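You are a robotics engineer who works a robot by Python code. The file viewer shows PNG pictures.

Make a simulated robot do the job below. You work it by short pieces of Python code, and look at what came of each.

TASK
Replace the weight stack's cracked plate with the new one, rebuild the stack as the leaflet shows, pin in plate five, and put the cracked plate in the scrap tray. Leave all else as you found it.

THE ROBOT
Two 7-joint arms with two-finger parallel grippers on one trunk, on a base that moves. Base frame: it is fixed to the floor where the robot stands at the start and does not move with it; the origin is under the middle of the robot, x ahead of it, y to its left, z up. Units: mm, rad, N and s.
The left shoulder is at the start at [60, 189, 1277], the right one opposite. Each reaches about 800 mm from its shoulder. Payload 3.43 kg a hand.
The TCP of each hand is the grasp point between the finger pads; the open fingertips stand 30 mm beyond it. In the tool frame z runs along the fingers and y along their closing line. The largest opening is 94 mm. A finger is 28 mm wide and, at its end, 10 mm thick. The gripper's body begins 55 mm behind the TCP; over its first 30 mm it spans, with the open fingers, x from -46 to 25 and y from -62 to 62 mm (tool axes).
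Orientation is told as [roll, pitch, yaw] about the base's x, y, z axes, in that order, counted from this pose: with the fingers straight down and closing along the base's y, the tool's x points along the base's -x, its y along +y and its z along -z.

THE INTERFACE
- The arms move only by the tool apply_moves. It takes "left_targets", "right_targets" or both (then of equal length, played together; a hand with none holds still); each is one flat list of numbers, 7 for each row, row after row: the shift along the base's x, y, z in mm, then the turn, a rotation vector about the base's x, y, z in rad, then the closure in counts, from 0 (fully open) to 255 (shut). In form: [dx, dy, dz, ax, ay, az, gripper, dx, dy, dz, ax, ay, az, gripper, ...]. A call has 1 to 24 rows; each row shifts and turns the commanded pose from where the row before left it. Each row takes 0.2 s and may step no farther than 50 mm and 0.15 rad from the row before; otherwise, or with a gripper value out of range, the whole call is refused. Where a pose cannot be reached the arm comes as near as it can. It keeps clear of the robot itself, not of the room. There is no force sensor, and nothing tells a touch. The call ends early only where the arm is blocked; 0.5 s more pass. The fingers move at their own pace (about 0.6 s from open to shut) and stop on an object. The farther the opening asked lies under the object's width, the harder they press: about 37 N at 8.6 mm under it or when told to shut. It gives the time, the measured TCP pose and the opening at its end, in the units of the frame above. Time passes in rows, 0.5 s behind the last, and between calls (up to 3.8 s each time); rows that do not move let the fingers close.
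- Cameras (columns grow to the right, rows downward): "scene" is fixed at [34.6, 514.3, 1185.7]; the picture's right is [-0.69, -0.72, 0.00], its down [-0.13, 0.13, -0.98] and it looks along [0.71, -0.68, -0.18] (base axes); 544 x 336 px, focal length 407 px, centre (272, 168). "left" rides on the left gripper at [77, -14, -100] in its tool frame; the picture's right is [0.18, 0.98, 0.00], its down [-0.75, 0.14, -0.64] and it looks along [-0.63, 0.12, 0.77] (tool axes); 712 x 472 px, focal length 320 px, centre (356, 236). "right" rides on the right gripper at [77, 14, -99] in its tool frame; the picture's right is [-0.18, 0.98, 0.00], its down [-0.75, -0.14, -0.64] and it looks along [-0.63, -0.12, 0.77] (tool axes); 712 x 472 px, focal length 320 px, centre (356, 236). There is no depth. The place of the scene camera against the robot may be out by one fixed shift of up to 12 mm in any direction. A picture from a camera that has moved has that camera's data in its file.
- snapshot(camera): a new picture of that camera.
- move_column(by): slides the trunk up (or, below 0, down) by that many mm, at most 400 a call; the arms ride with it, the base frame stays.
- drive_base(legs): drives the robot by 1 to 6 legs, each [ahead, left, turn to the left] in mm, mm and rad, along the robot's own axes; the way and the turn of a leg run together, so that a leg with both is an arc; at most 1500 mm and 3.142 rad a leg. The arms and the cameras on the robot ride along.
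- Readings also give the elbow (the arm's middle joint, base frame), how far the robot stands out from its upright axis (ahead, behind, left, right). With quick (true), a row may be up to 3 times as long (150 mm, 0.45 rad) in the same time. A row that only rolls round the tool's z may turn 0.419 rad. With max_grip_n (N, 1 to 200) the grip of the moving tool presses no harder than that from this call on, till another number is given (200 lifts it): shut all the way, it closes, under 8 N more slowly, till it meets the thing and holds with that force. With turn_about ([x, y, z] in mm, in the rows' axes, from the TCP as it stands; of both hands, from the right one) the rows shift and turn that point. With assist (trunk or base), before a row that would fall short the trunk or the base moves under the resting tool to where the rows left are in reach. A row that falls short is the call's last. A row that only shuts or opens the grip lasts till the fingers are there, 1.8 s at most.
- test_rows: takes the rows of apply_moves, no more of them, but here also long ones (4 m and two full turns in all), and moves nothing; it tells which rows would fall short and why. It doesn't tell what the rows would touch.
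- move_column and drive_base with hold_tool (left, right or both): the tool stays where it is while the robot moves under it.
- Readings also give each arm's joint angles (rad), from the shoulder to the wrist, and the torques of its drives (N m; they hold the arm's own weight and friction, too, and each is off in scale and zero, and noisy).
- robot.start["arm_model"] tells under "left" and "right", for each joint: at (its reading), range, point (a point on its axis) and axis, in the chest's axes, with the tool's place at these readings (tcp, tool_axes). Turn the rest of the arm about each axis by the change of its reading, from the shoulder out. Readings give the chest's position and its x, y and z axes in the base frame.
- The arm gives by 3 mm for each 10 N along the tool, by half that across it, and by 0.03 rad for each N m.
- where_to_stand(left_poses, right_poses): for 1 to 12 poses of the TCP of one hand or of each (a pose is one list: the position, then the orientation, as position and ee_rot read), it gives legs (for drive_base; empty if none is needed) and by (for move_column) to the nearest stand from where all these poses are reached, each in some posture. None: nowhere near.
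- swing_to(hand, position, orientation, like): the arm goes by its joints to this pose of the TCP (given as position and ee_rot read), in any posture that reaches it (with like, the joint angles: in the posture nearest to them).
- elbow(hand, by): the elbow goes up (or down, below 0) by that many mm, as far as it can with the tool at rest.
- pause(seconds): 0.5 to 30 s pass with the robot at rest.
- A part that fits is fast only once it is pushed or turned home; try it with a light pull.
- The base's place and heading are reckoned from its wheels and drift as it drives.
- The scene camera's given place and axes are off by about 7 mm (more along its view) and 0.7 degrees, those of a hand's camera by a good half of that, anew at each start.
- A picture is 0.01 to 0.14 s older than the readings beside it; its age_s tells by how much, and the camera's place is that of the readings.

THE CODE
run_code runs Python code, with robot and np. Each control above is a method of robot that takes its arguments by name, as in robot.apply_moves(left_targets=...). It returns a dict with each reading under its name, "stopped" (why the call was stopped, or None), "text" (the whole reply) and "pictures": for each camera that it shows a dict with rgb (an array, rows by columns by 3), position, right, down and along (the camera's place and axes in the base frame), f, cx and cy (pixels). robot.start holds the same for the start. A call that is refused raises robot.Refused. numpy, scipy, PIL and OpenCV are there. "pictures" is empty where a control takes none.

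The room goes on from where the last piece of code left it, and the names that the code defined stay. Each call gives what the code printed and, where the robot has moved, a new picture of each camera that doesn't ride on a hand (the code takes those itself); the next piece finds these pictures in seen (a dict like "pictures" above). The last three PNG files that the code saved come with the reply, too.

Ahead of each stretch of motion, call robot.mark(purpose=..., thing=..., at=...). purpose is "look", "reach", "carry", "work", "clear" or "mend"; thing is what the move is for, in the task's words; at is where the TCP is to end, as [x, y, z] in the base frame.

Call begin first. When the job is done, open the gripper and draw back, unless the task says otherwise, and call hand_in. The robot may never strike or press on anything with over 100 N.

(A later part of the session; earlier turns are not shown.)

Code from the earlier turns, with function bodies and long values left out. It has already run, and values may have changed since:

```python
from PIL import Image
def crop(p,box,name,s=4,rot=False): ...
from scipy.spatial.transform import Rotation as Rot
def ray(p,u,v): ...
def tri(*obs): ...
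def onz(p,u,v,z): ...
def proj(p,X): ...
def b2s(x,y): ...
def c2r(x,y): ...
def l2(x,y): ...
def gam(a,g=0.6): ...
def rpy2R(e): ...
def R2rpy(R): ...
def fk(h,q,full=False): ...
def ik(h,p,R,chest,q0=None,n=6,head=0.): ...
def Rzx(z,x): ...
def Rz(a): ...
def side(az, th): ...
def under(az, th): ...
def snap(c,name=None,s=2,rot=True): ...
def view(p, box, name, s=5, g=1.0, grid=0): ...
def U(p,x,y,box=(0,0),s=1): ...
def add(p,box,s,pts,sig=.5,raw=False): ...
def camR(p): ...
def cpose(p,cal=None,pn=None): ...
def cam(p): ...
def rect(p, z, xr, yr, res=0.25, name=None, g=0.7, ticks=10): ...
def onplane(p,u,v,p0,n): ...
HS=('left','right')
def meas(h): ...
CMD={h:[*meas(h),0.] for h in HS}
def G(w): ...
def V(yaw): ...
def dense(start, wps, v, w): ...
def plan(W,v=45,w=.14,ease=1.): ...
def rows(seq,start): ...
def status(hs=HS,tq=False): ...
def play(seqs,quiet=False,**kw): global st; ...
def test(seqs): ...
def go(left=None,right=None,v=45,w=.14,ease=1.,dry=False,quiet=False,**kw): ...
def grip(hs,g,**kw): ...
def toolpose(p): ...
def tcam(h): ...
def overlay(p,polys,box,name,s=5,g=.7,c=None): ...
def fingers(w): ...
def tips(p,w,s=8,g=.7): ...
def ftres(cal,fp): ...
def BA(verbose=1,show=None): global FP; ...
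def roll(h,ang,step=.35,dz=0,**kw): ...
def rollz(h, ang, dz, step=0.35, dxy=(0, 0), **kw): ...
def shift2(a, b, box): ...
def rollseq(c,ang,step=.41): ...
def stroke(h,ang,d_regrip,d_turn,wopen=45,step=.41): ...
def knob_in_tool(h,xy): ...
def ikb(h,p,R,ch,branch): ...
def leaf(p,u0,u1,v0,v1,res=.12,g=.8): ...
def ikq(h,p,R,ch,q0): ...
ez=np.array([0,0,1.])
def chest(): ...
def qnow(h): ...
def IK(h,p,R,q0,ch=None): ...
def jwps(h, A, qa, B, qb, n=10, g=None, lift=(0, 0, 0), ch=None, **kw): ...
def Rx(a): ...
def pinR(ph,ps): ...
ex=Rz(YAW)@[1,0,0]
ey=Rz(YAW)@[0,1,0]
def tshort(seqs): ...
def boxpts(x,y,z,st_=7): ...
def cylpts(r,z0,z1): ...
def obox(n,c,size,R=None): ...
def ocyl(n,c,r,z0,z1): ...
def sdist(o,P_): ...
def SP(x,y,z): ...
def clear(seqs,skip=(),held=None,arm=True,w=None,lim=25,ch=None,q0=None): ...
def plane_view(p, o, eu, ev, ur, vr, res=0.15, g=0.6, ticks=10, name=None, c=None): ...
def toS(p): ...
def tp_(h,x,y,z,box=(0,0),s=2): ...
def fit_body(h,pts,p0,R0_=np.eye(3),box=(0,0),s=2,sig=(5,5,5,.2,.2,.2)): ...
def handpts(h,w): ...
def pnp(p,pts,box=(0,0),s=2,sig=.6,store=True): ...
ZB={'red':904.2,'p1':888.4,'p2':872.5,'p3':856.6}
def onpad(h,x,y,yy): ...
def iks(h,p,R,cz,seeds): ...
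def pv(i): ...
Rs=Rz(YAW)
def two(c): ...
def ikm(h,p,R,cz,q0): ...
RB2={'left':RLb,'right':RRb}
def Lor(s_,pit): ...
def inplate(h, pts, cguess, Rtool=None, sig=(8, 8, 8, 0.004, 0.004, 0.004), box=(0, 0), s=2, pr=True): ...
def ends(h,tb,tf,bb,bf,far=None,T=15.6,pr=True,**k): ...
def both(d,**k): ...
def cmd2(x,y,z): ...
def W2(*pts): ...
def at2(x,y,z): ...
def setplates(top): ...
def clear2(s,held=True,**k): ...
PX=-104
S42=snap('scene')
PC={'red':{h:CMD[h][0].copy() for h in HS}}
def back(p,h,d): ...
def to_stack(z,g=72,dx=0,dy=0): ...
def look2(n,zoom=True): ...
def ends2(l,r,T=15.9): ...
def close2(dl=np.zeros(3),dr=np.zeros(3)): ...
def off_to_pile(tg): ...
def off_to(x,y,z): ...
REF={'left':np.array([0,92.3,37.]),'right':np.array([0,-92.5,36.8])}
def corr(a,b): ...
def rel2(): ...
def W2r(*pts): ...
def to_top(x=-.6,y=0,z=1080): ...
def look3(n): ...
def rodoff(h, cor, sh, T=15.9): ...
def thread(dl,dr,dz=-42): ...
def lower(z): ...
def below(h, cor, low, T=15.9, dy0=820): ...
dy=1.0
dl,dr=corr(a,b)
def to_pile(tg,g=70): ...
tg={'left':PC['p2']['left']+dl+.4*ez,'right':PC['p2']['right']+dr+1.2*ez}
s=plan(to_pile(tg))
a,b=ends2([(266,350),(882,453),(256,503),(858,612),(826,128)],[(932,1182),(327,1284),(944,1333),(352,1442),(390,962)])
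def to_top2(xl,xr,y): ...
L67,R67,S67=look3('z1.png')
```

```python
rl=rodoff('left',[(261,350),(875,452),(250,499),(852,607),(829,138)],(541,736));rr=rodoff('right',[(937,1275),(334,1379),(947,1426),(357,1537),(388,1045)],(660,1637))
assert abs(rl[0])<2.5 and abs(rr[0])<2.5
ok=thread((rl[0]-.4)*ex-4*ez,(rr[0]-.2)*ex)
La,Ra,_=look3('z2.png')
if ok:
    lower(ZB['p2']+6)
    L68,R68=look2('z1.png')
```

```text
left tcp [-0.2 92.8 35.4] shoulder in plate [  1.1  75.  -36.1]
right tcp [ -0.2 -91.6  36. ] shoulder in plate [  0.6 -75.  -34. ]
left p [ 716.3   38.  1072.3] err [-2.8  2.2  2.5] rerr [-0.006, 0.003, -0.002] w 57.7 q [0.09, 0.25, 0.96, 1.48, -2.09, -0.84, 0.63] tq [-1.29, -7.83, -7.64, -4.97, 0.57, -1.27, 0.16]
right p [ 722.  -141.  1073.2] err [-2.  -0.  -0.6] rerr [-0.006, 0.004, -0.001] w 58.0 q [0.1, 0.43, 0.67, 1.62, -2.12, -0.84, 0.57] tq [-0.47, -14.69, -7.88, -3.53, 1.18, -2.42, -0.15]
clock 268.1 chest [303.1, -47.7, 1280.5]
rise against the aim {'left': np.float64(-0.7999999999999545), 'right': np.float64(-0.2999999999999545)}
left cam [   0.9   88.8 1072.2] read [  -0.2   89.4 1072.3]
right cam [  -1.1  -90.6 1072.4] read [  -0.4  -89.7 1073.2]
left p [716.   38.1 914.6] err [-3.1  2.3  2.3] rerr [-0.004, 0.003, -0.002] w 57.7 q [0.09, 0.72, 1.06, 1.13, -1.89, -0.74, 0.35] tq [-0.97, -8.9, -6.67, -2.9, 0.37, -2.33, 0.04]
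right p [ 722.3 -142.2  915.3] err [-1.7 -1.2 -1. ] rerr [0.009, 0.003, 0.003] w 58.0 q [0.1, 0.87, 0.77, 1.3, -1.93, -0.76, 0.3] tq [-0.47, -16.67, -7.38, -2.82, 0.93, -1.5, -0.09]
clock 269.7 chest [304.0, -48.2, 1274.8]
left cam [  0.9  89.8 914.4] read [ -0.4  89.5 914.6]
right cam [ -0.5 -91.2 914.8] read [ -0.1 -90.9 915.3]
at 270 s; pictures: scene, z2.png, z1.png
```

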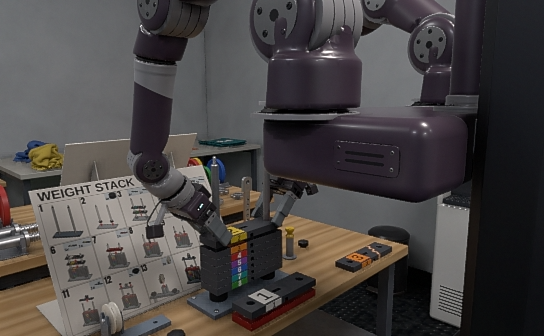

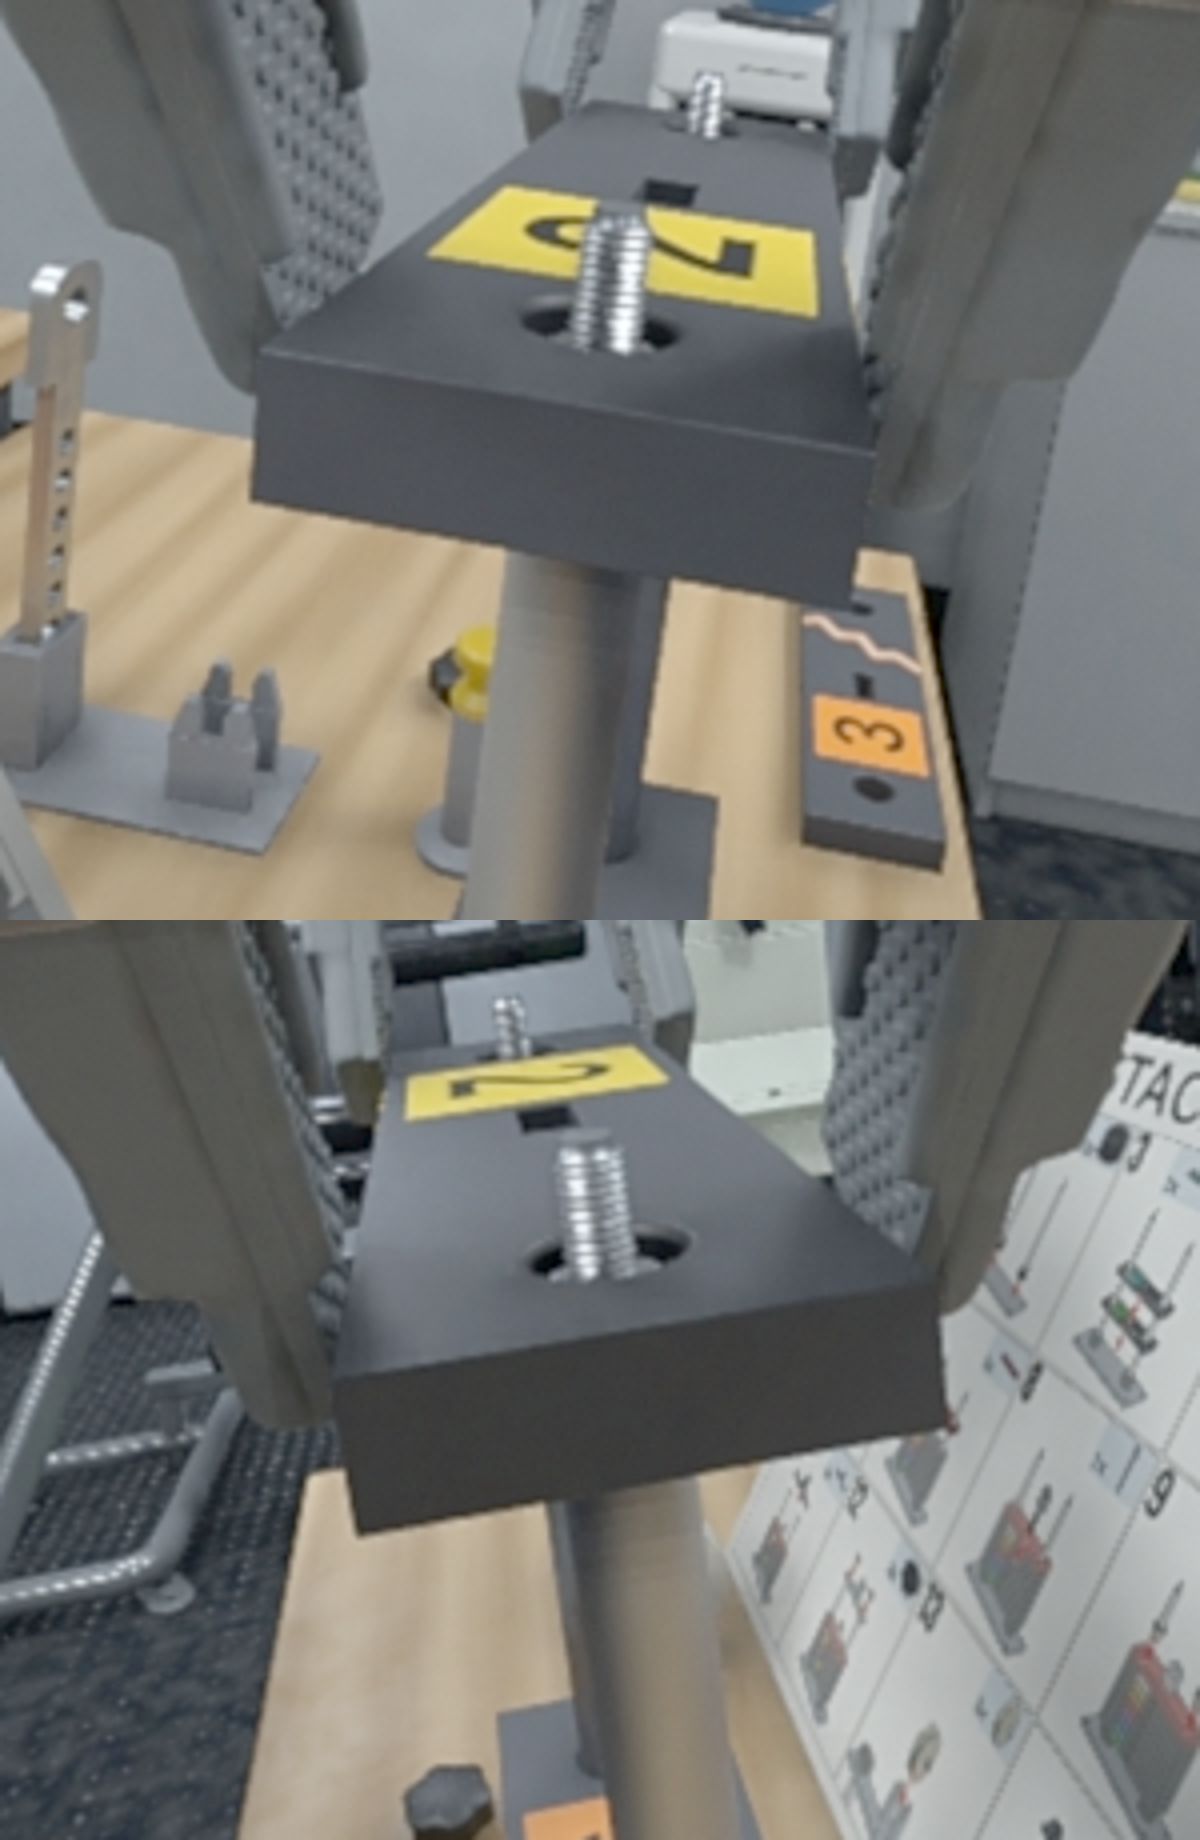

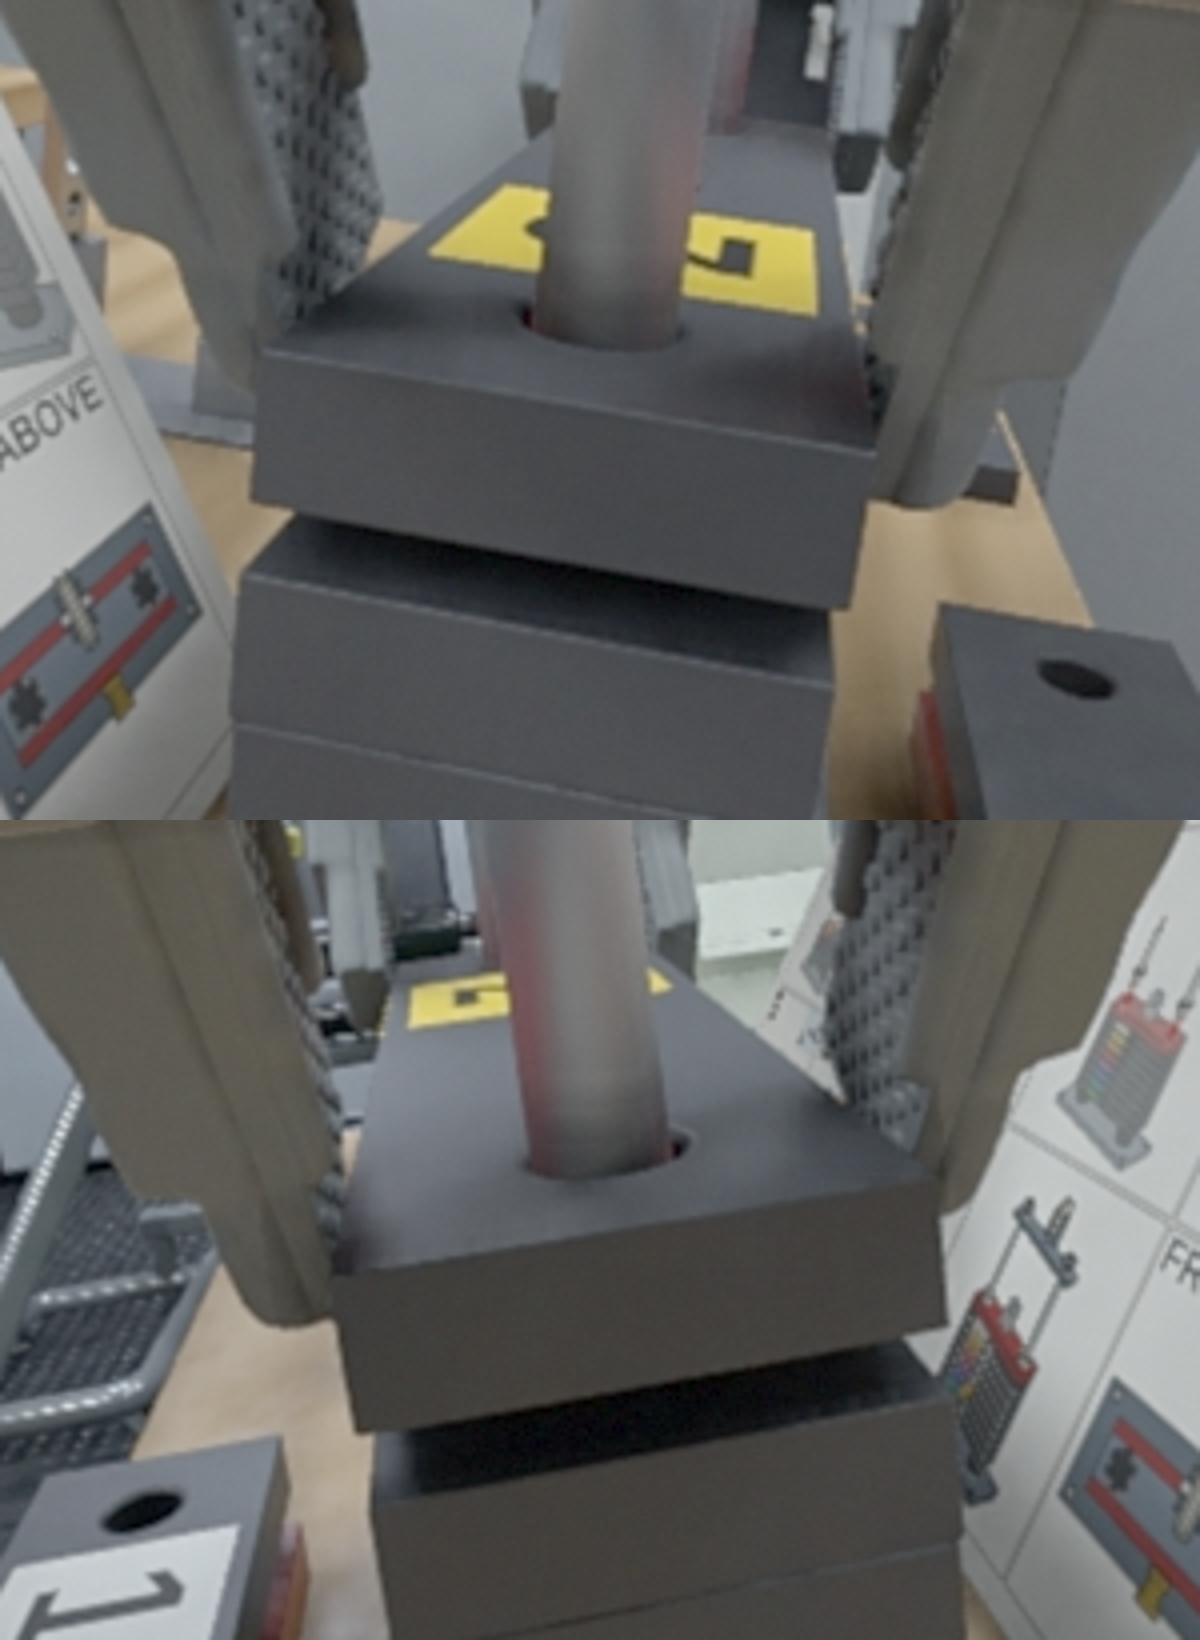

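```python
a,wa=below('left',[(263,350),(876,454),(251,501),(851,610),(830,132)],[(243,575),(833,686)])
b,wb=below('right',[(938,1174),(333,1275),(946,1326),(357,1434),(392,962)],[(952,1394),(375,1503)])
dy=.5
go(left=[dict(p=CMD['left'][0]+(a[0]-.8)*ex+dy*ey+(a[2]+.3-1.1)*ez,v=5)],right=[dict(p=CMD['right'][0]+(b[0]-.8)*ex+dy*ey+(b[2]-.3-.9)*ez,v=5)])
L69,R69=look2('z1.png')
```

```text
left lower corners [array([ 29.4, 100. ,  -7.7]), array([-28.7, 100. ,  -7.6])] centre 0.35 width 58.05
right lower corners [array([  28.9, -100. ,   -7.3]), array([ -28.5, -100. ,   -7.2])] centre 0.18 width 57.46
left p [716.4  38.9 907.3] err [-2.2  2.6  3.5] rerr [-0.001, -0.002, -0.001] w 57.7 q [0.09, 0.74, 1.06, 1.11, -1.88, -0.74, 0.34] tq [-0.49, -7.19, -5.25, -2.78, 0.17, -0.9, 0.04]
right p [ 722.3 -141.3  908.7] err [-1.1 -0.8  0.8] rerr [0.007, 0.001, 0.001] w 58.0 q [0.1, 0.9, 0.77, 1.28, -1.92, -0.75, 0.28] tq [-0.9, -13.96, -5.82, -1.73, 0.28, -1.35, -0.05]
clock 270.6 chest [302.6, -47.8, 1275.6]
left cam [ -0.5  90.7 907.8] read [ -0.   90.2 907.3]
right cam [ -1.9 -90.4 908.1] read [ -0.1 -90.  908.7]
at 271 s; pictures: scene, z1.png
```

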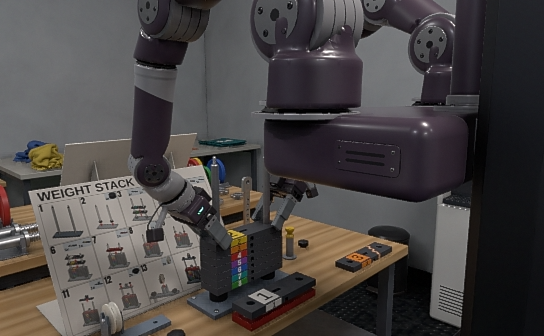

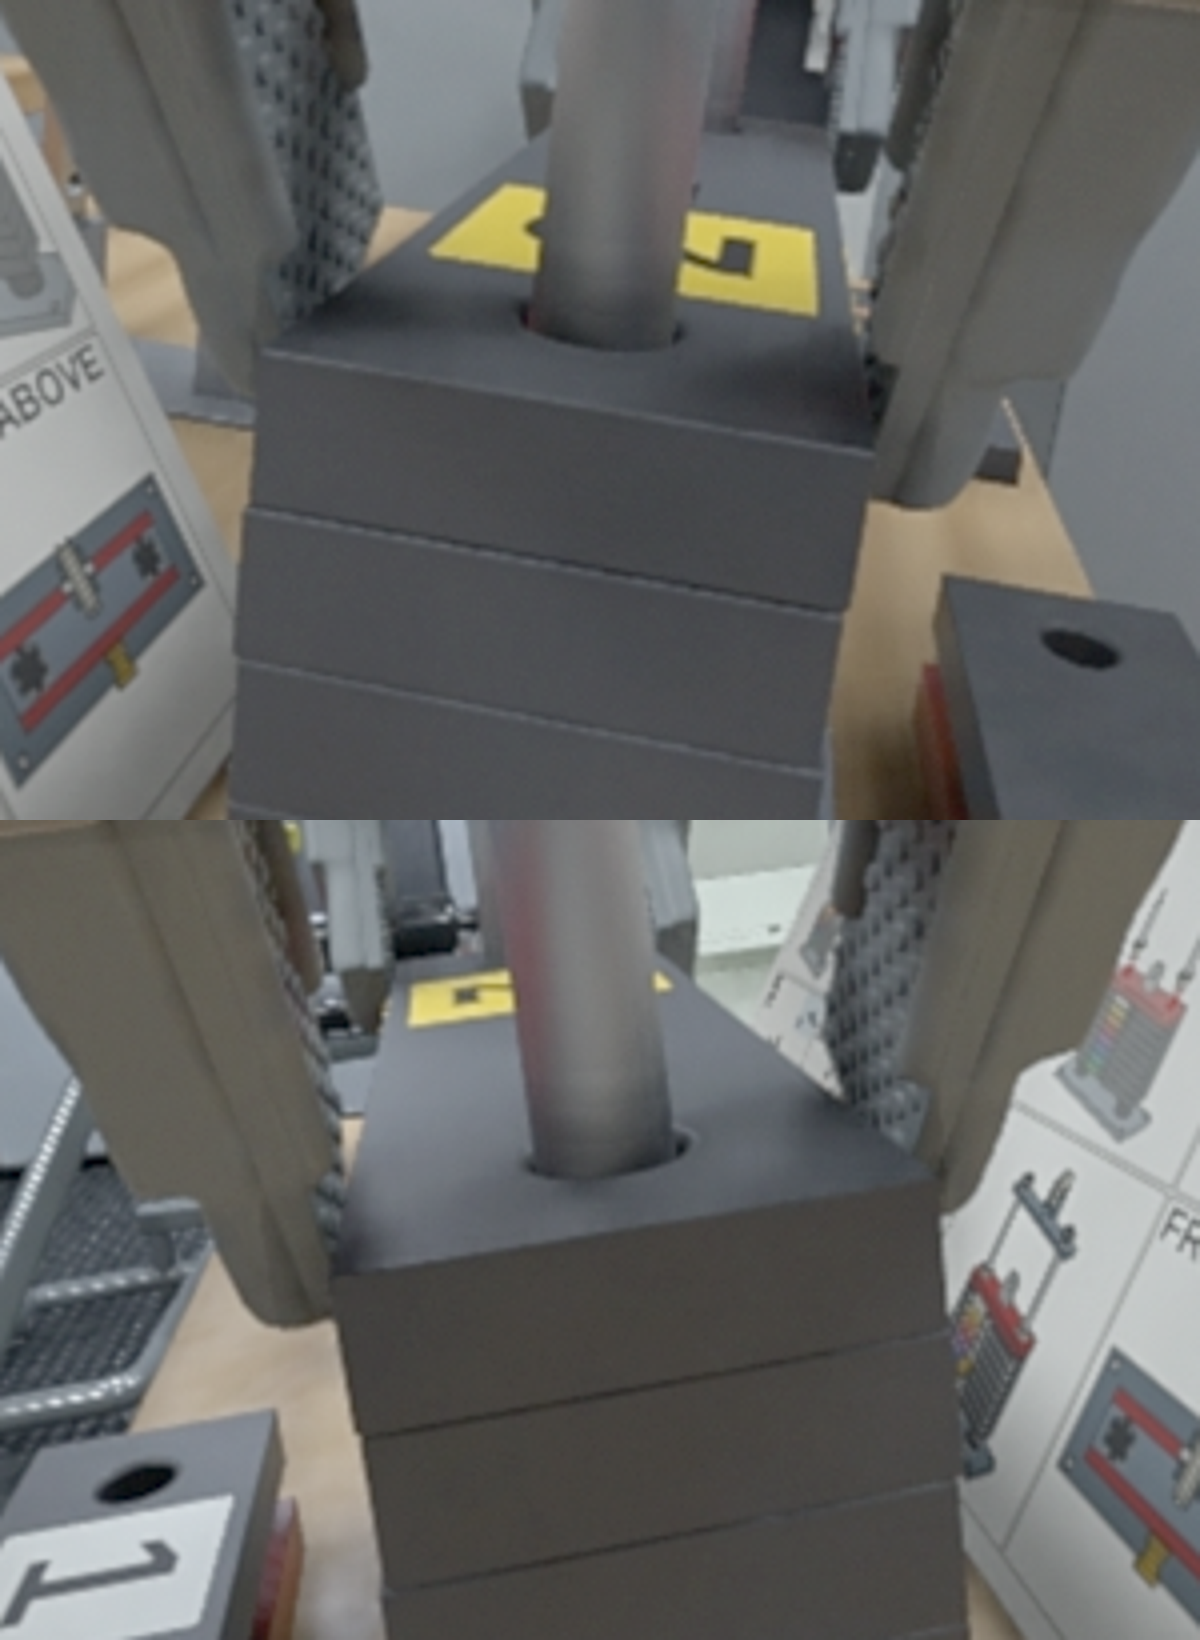

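```python
robot.mark(purpose='clear',thing='plate 2',at=back(two(SP(0,0,ZB['p2']))['left'],'left',56).tolist())
grip(HS,G(72),quiet=True)
setplates(ZB['p1']);obox('pile',SP(PX,0,759.5),(58,200,40))
tg={'left':tg['left']+(1.5-15.9)*ez-.4*ex,'right':tg['right']+(.3-15.9)*ez-.2*ex}
robot.mark(purpose='reach',thing='plate 1',at=at2(PX,0,764))
play(plan(to_pile(tg)))
L70,R70=look2('z1.png')
```

```text
left p [613.3  36.8 802. ] err [-1.3  3.2  0.2] rerr [0.0, -0.002, -0.005] w 70.0 q [0.11, 0.96, 1.33, 0.9, -1.59, -0.7, -0.08] tq [-0.34, -6.53, -3.24, -0.89, -0.05, -1.04, -0.01]
right p [ 617.  -143.6  800.9] err [-3.3 -0.5  0.5] rerr [0.003, -0.002, -0.003] w 69.9 q [0.15, 1.08, 1.06, 1.09, -1.63, -0.69, -0.16] tq [-0.32, -11.27, -3.05, 0.19, -0.16, -0.81, -0.01]
clock 274.4 chest [302.9, -47.7, 1270.6]
left cam [-102.6   90.4  802.2] read [-103.1   91.6  802. ]
right cam [-105.4  -88.7  801. ] read [-105.4  -88.9  800.9]
at 274 s; pictures: scene, z1.png
```

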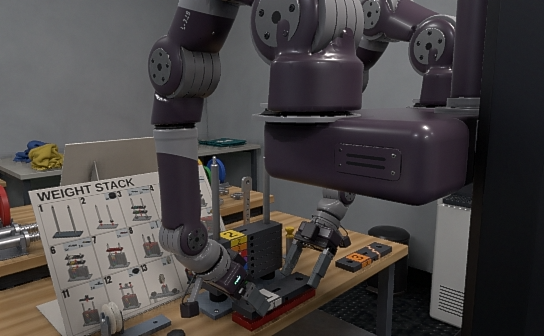

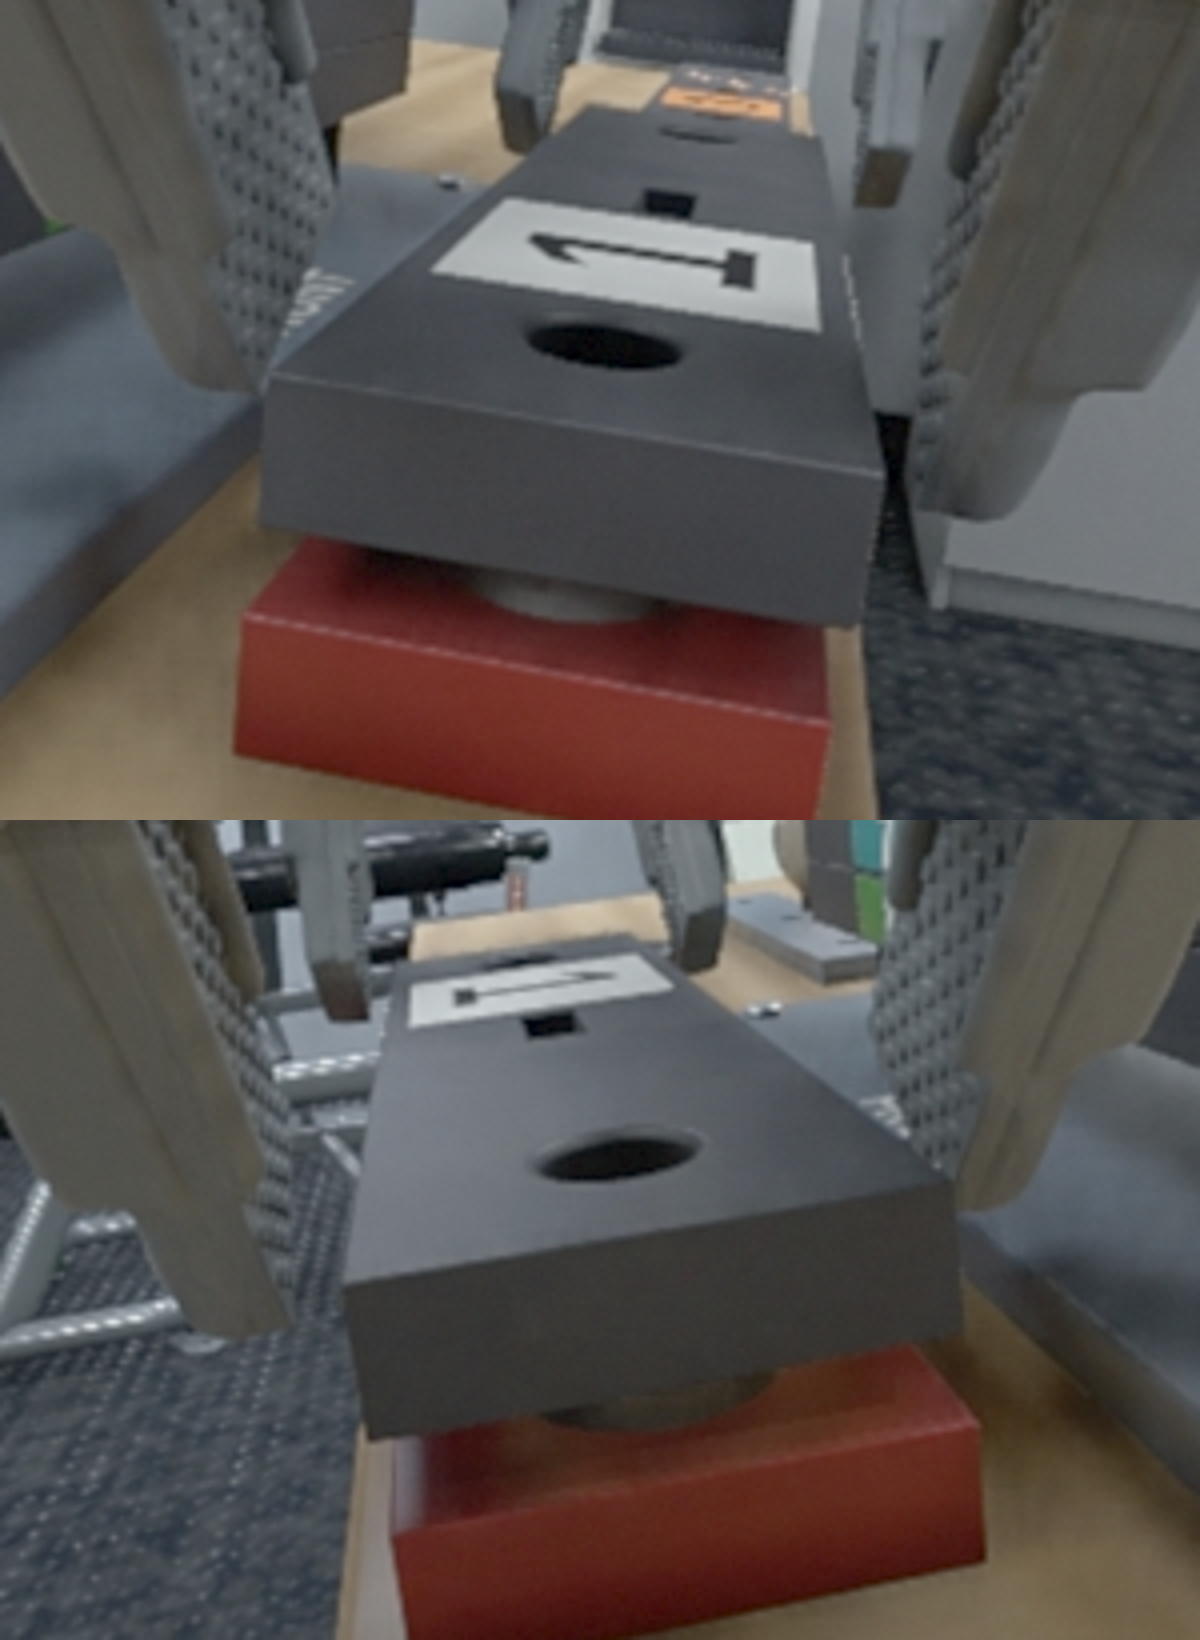

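```python
a,b=ends2([(270,375),(882,474),(260,525),(859,630),(819,138)],[(952,1182),(344,1286),(963,1333),(367,1442),(394,964)])
close2(-(a[0]+.2)*ex-.5*ez,-(b[0]+.2)*ex)
robot.mark(purpose='carry',thing='plate 1',at=at2(0,0,ZB['p1']))
W=to_top2(-1.0,-.2,-.8)
for k in W['left'][-2:]: k['p']=k['p']-1*ez
play(plan(W))
L71,R71,S71=look3('z1.png')
Image.fromarray(np.vstack([np.array(view(p,(185,128,275,185),None,12,.7)) for p in (S42,S71)])).save('z3.png')
```

```text
left tcp in plate [ 0.7 93.  37.8] plate turn (stack axes) [0.003, 0.003, 0.011] res 0.7
right tcp in plate [ -1.3 -91.   36.5] plate turn (stack axes) [-0.003, 0.002, 0.005] res 0.6
left p [612.8  36.8 801.7] err [-0.9  3.2  0.4] rerr [0.0, 0.0, -0.004] w 58.1 q [0.11, 0.96, 1.33, 0.9, -1.59, -0.7, -0.08] tq [-0.71, -5.74, -2.27, 0.34, -0.19, -0.53, -0.07]
right p [ 618.2 -142.3  800.5] err [-3.2  0.8  0.1] rerr [0.007, -0.001, -0.0] w 57.5 q [0.15, 1.09, 1.06, 1.09, -1.64, -0.7, -0.15] tq [-0.65, -10.73, -3.04, -0.08, -0.01, -0.67, 0.03]
clock 275.4 chest [302.7, -48.0, 1270.6]
left p [ 715.7   38.8 1116.1] err [-3.1  2.7  1.3] rerr [-0.005, 0.001, -0.007] w 58.1 q [0.09, 0.15, 0.96, 1.49, -2.15, -0.88, 0.73] tq [-0.28, -7.22, -8.21, -6.05, 0.82, -1.41, 0.06]
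right p [ 721.1 -141.7 1115.8] err [-2.8 -1.  -0. ] rerr [-0.004, -0.002, -0.003] w 57.5 q [0.1, 0.31, 0.71, 1.61, -2.18, -0.88, 0.67] tq [-1.96, -12.92, -8.11, -3.96, 1.16, -2.27, -0.09]
clock 278.5 chest [303.3, -48.0, 1289.3]
left cam [   0.7   89.9 1114.8] read [  -0.7   90.2 1116.1]
right cam [  -1.5  -89.9 1116. ] read [  -1.3  -90.4 1115.8]
at 278 s; pictures: scene, z1.png, z3.png
```

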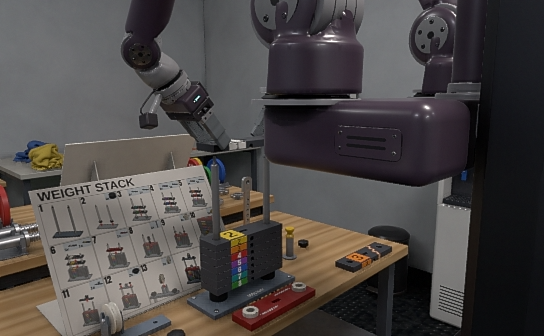

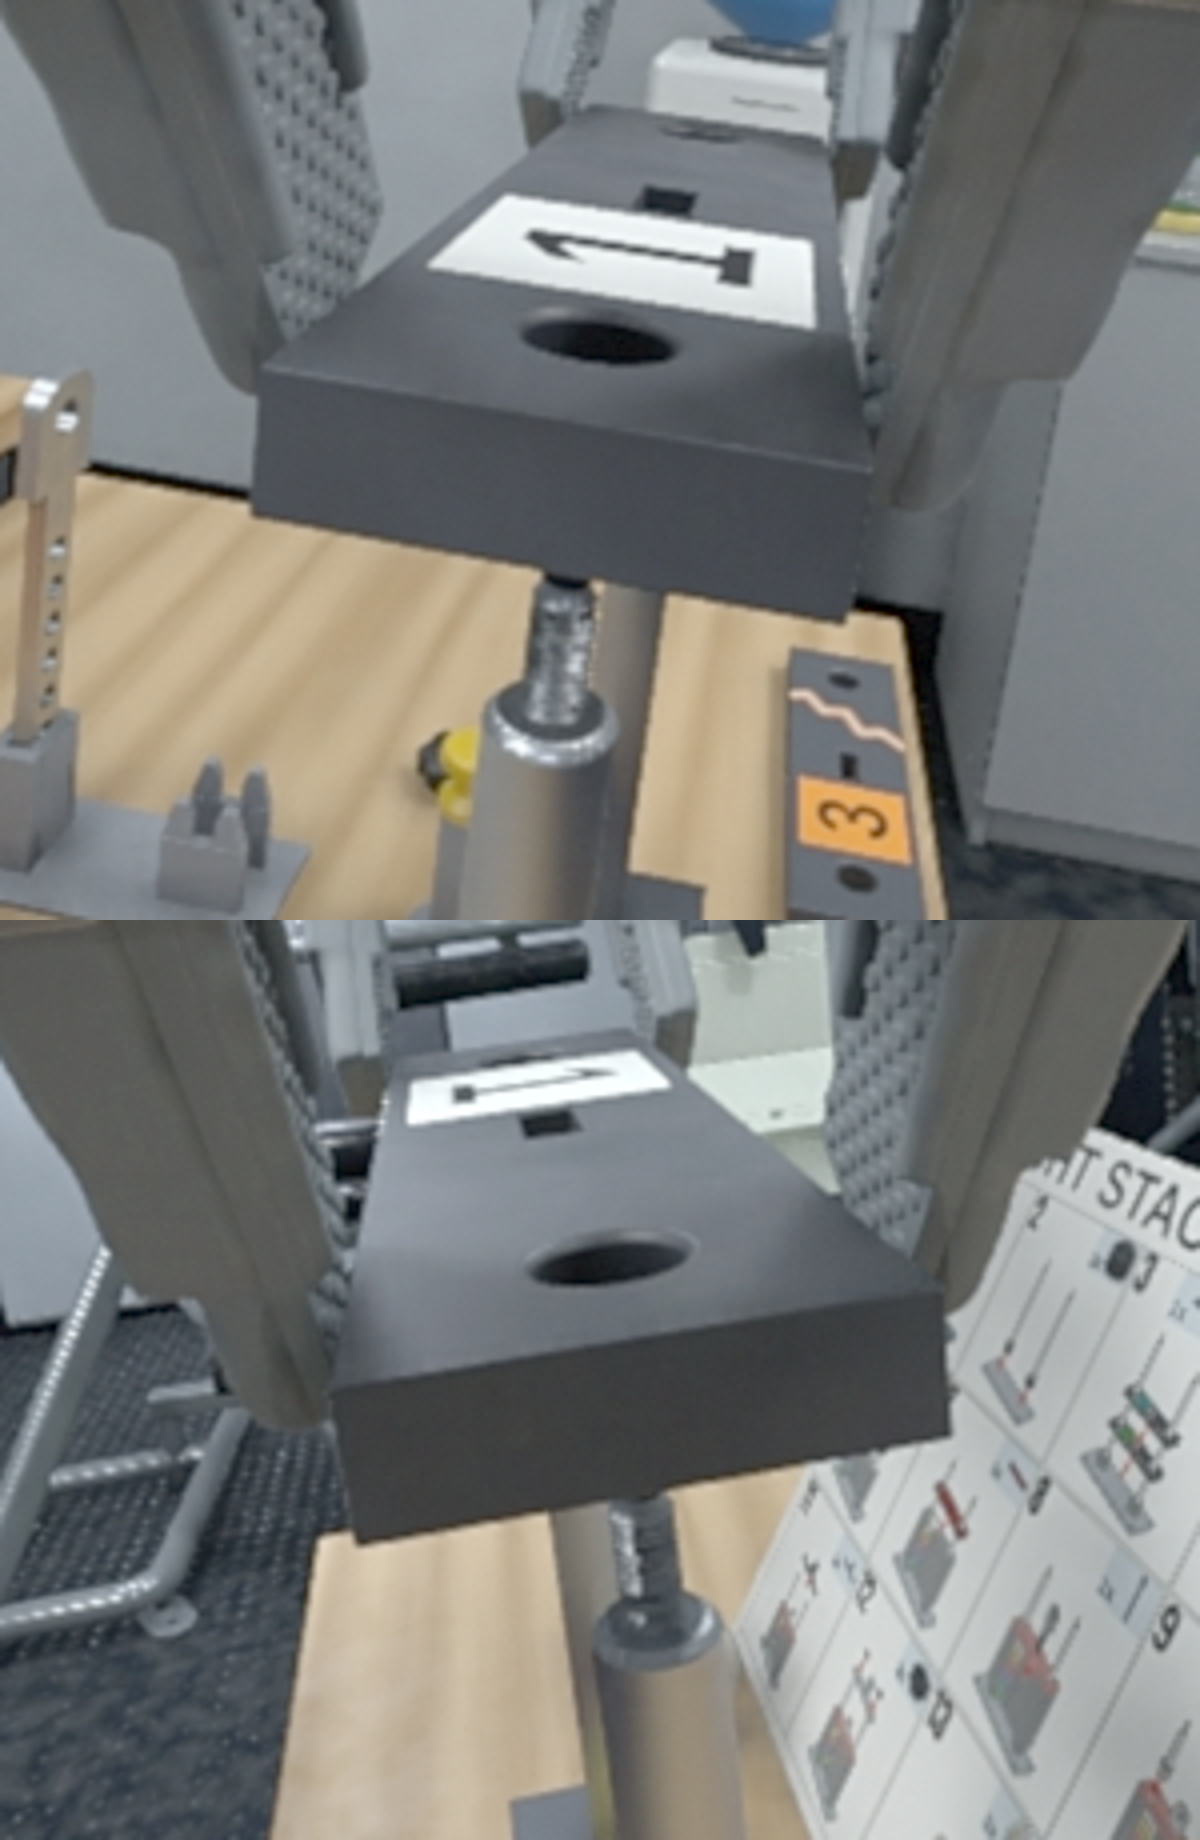

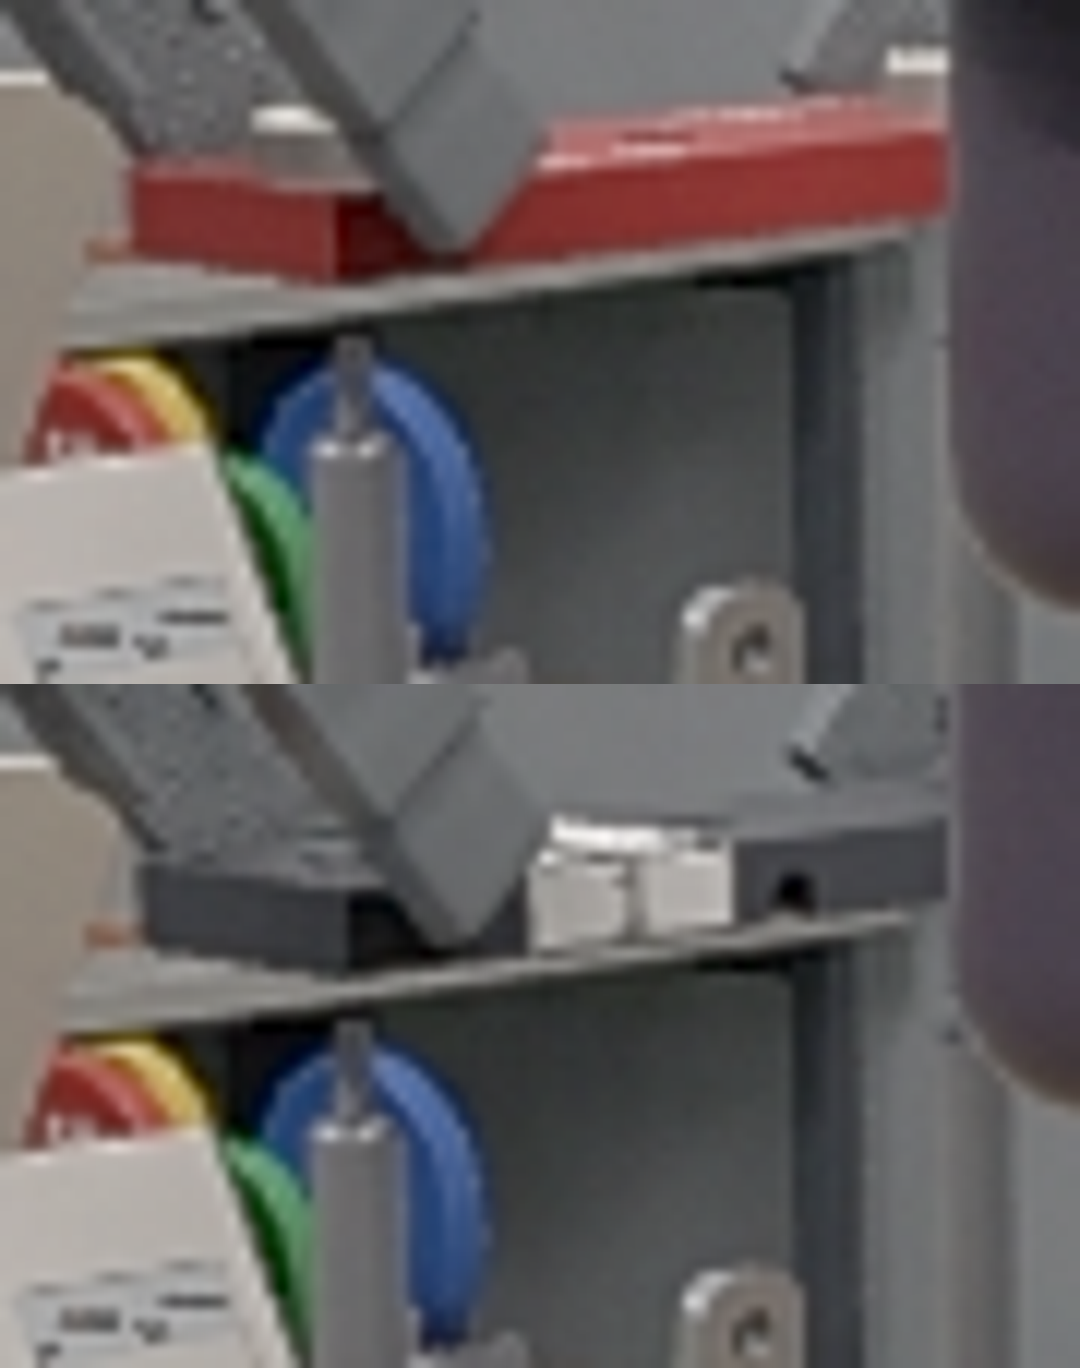

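```python
rl=rodoff('left',[(263,369),(871,469),(253,516),(848,623),(829,137)],(551,727));rr=rodoff('right',[(941,1285),(331,1388),(951,1435),(356,1544),(391,1062)],(659,1636))
assert abs(rl[0])<2.5 and abs(rr[0])<2.5
ok=thread((rl[0]-.5)*ex+1.7*ey,(rr[0]-.4)*ex+1.7*ey)
La,Ra,_=look3('z2.png')
if ok:
    lower(ZB['p1']+6)
    L72,R72=look2('z1.png')
```

```text
left tcp [-0.3 93.4 37.5] shoulder in plate [  0.3  75.  -33.7]
right tcp [ -0.2 -91.1  36.6] shoulder in plate [  0.4 -75.  -32. ]
left p [ 715.7   40.4 1073.2] err [-2.8  2.6  0.4] rerr [-0.004, -0.001, -0.002] w 58.1 q [0.09, 0.25, 1.01, 1.43, -2.08, -0.84, 0.62] tq [-0.32, -7.95, -7.52, -4.88, 0.47, -1.36, 0.05]
right p [ 722.4 -139.2 1072.2] err [-1.5 -0.2 -1.6] rerr [-0.002, -0.002, 0.001] w 57.5 q [0.09, 0.41, 0.76, 1.56, -2.11, -0.84, 0.56] tq [-0.62, -14.53, -7.69, -3.1, 0.83, -1.98, -0.12]
clock 280.1 chest [304.0, -47.4, 1288.7]
rise against the aim {'left': np.float64(-0.8999999999998636), 'right': np.float64(-1.599999999999909)}
left cam [   0.6   91.4 1073.5] read [  -0.7   91.8 1073.2]
right cam [  -1.1  -88.3 1073.7] read [   0.1  -88.  1072.2]
left p [716.5  39.9 930.6] err [-2.   2.1  0.9] rerr [-0.007, -0.001, -0.005] w 58.1 q [0.09, 0.67, 1.1, 1.11, -1.91, -0.75, 0.37] tq [-1.09, -9.35, -6.58, -3.57, 0.36, -2.11, 0.06]
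right p [ 720.7 -139.6  931.4] err [-3.2 -0.6  0.7] rerr [0.005, -0.001, 0.003] w 57.5 q [0.1, 0.81, 0.84, 1.26, -1.95, -0.76, 0.32] tq [-1.47, -15.7, -6.66, -1.95, 0.61, -2.04, -0.11]
clock 281.8 chest [304.3, -48.2, 1282.8]
left cam [ -0.4  89.7 929.4] read [  0.1  91.2 930.6]
right cam [ -2.  -88.2 931.8] read [ -1.6 -88.3 931.4]
at 282 s; pictures: scene, z2.png, z1.png
```

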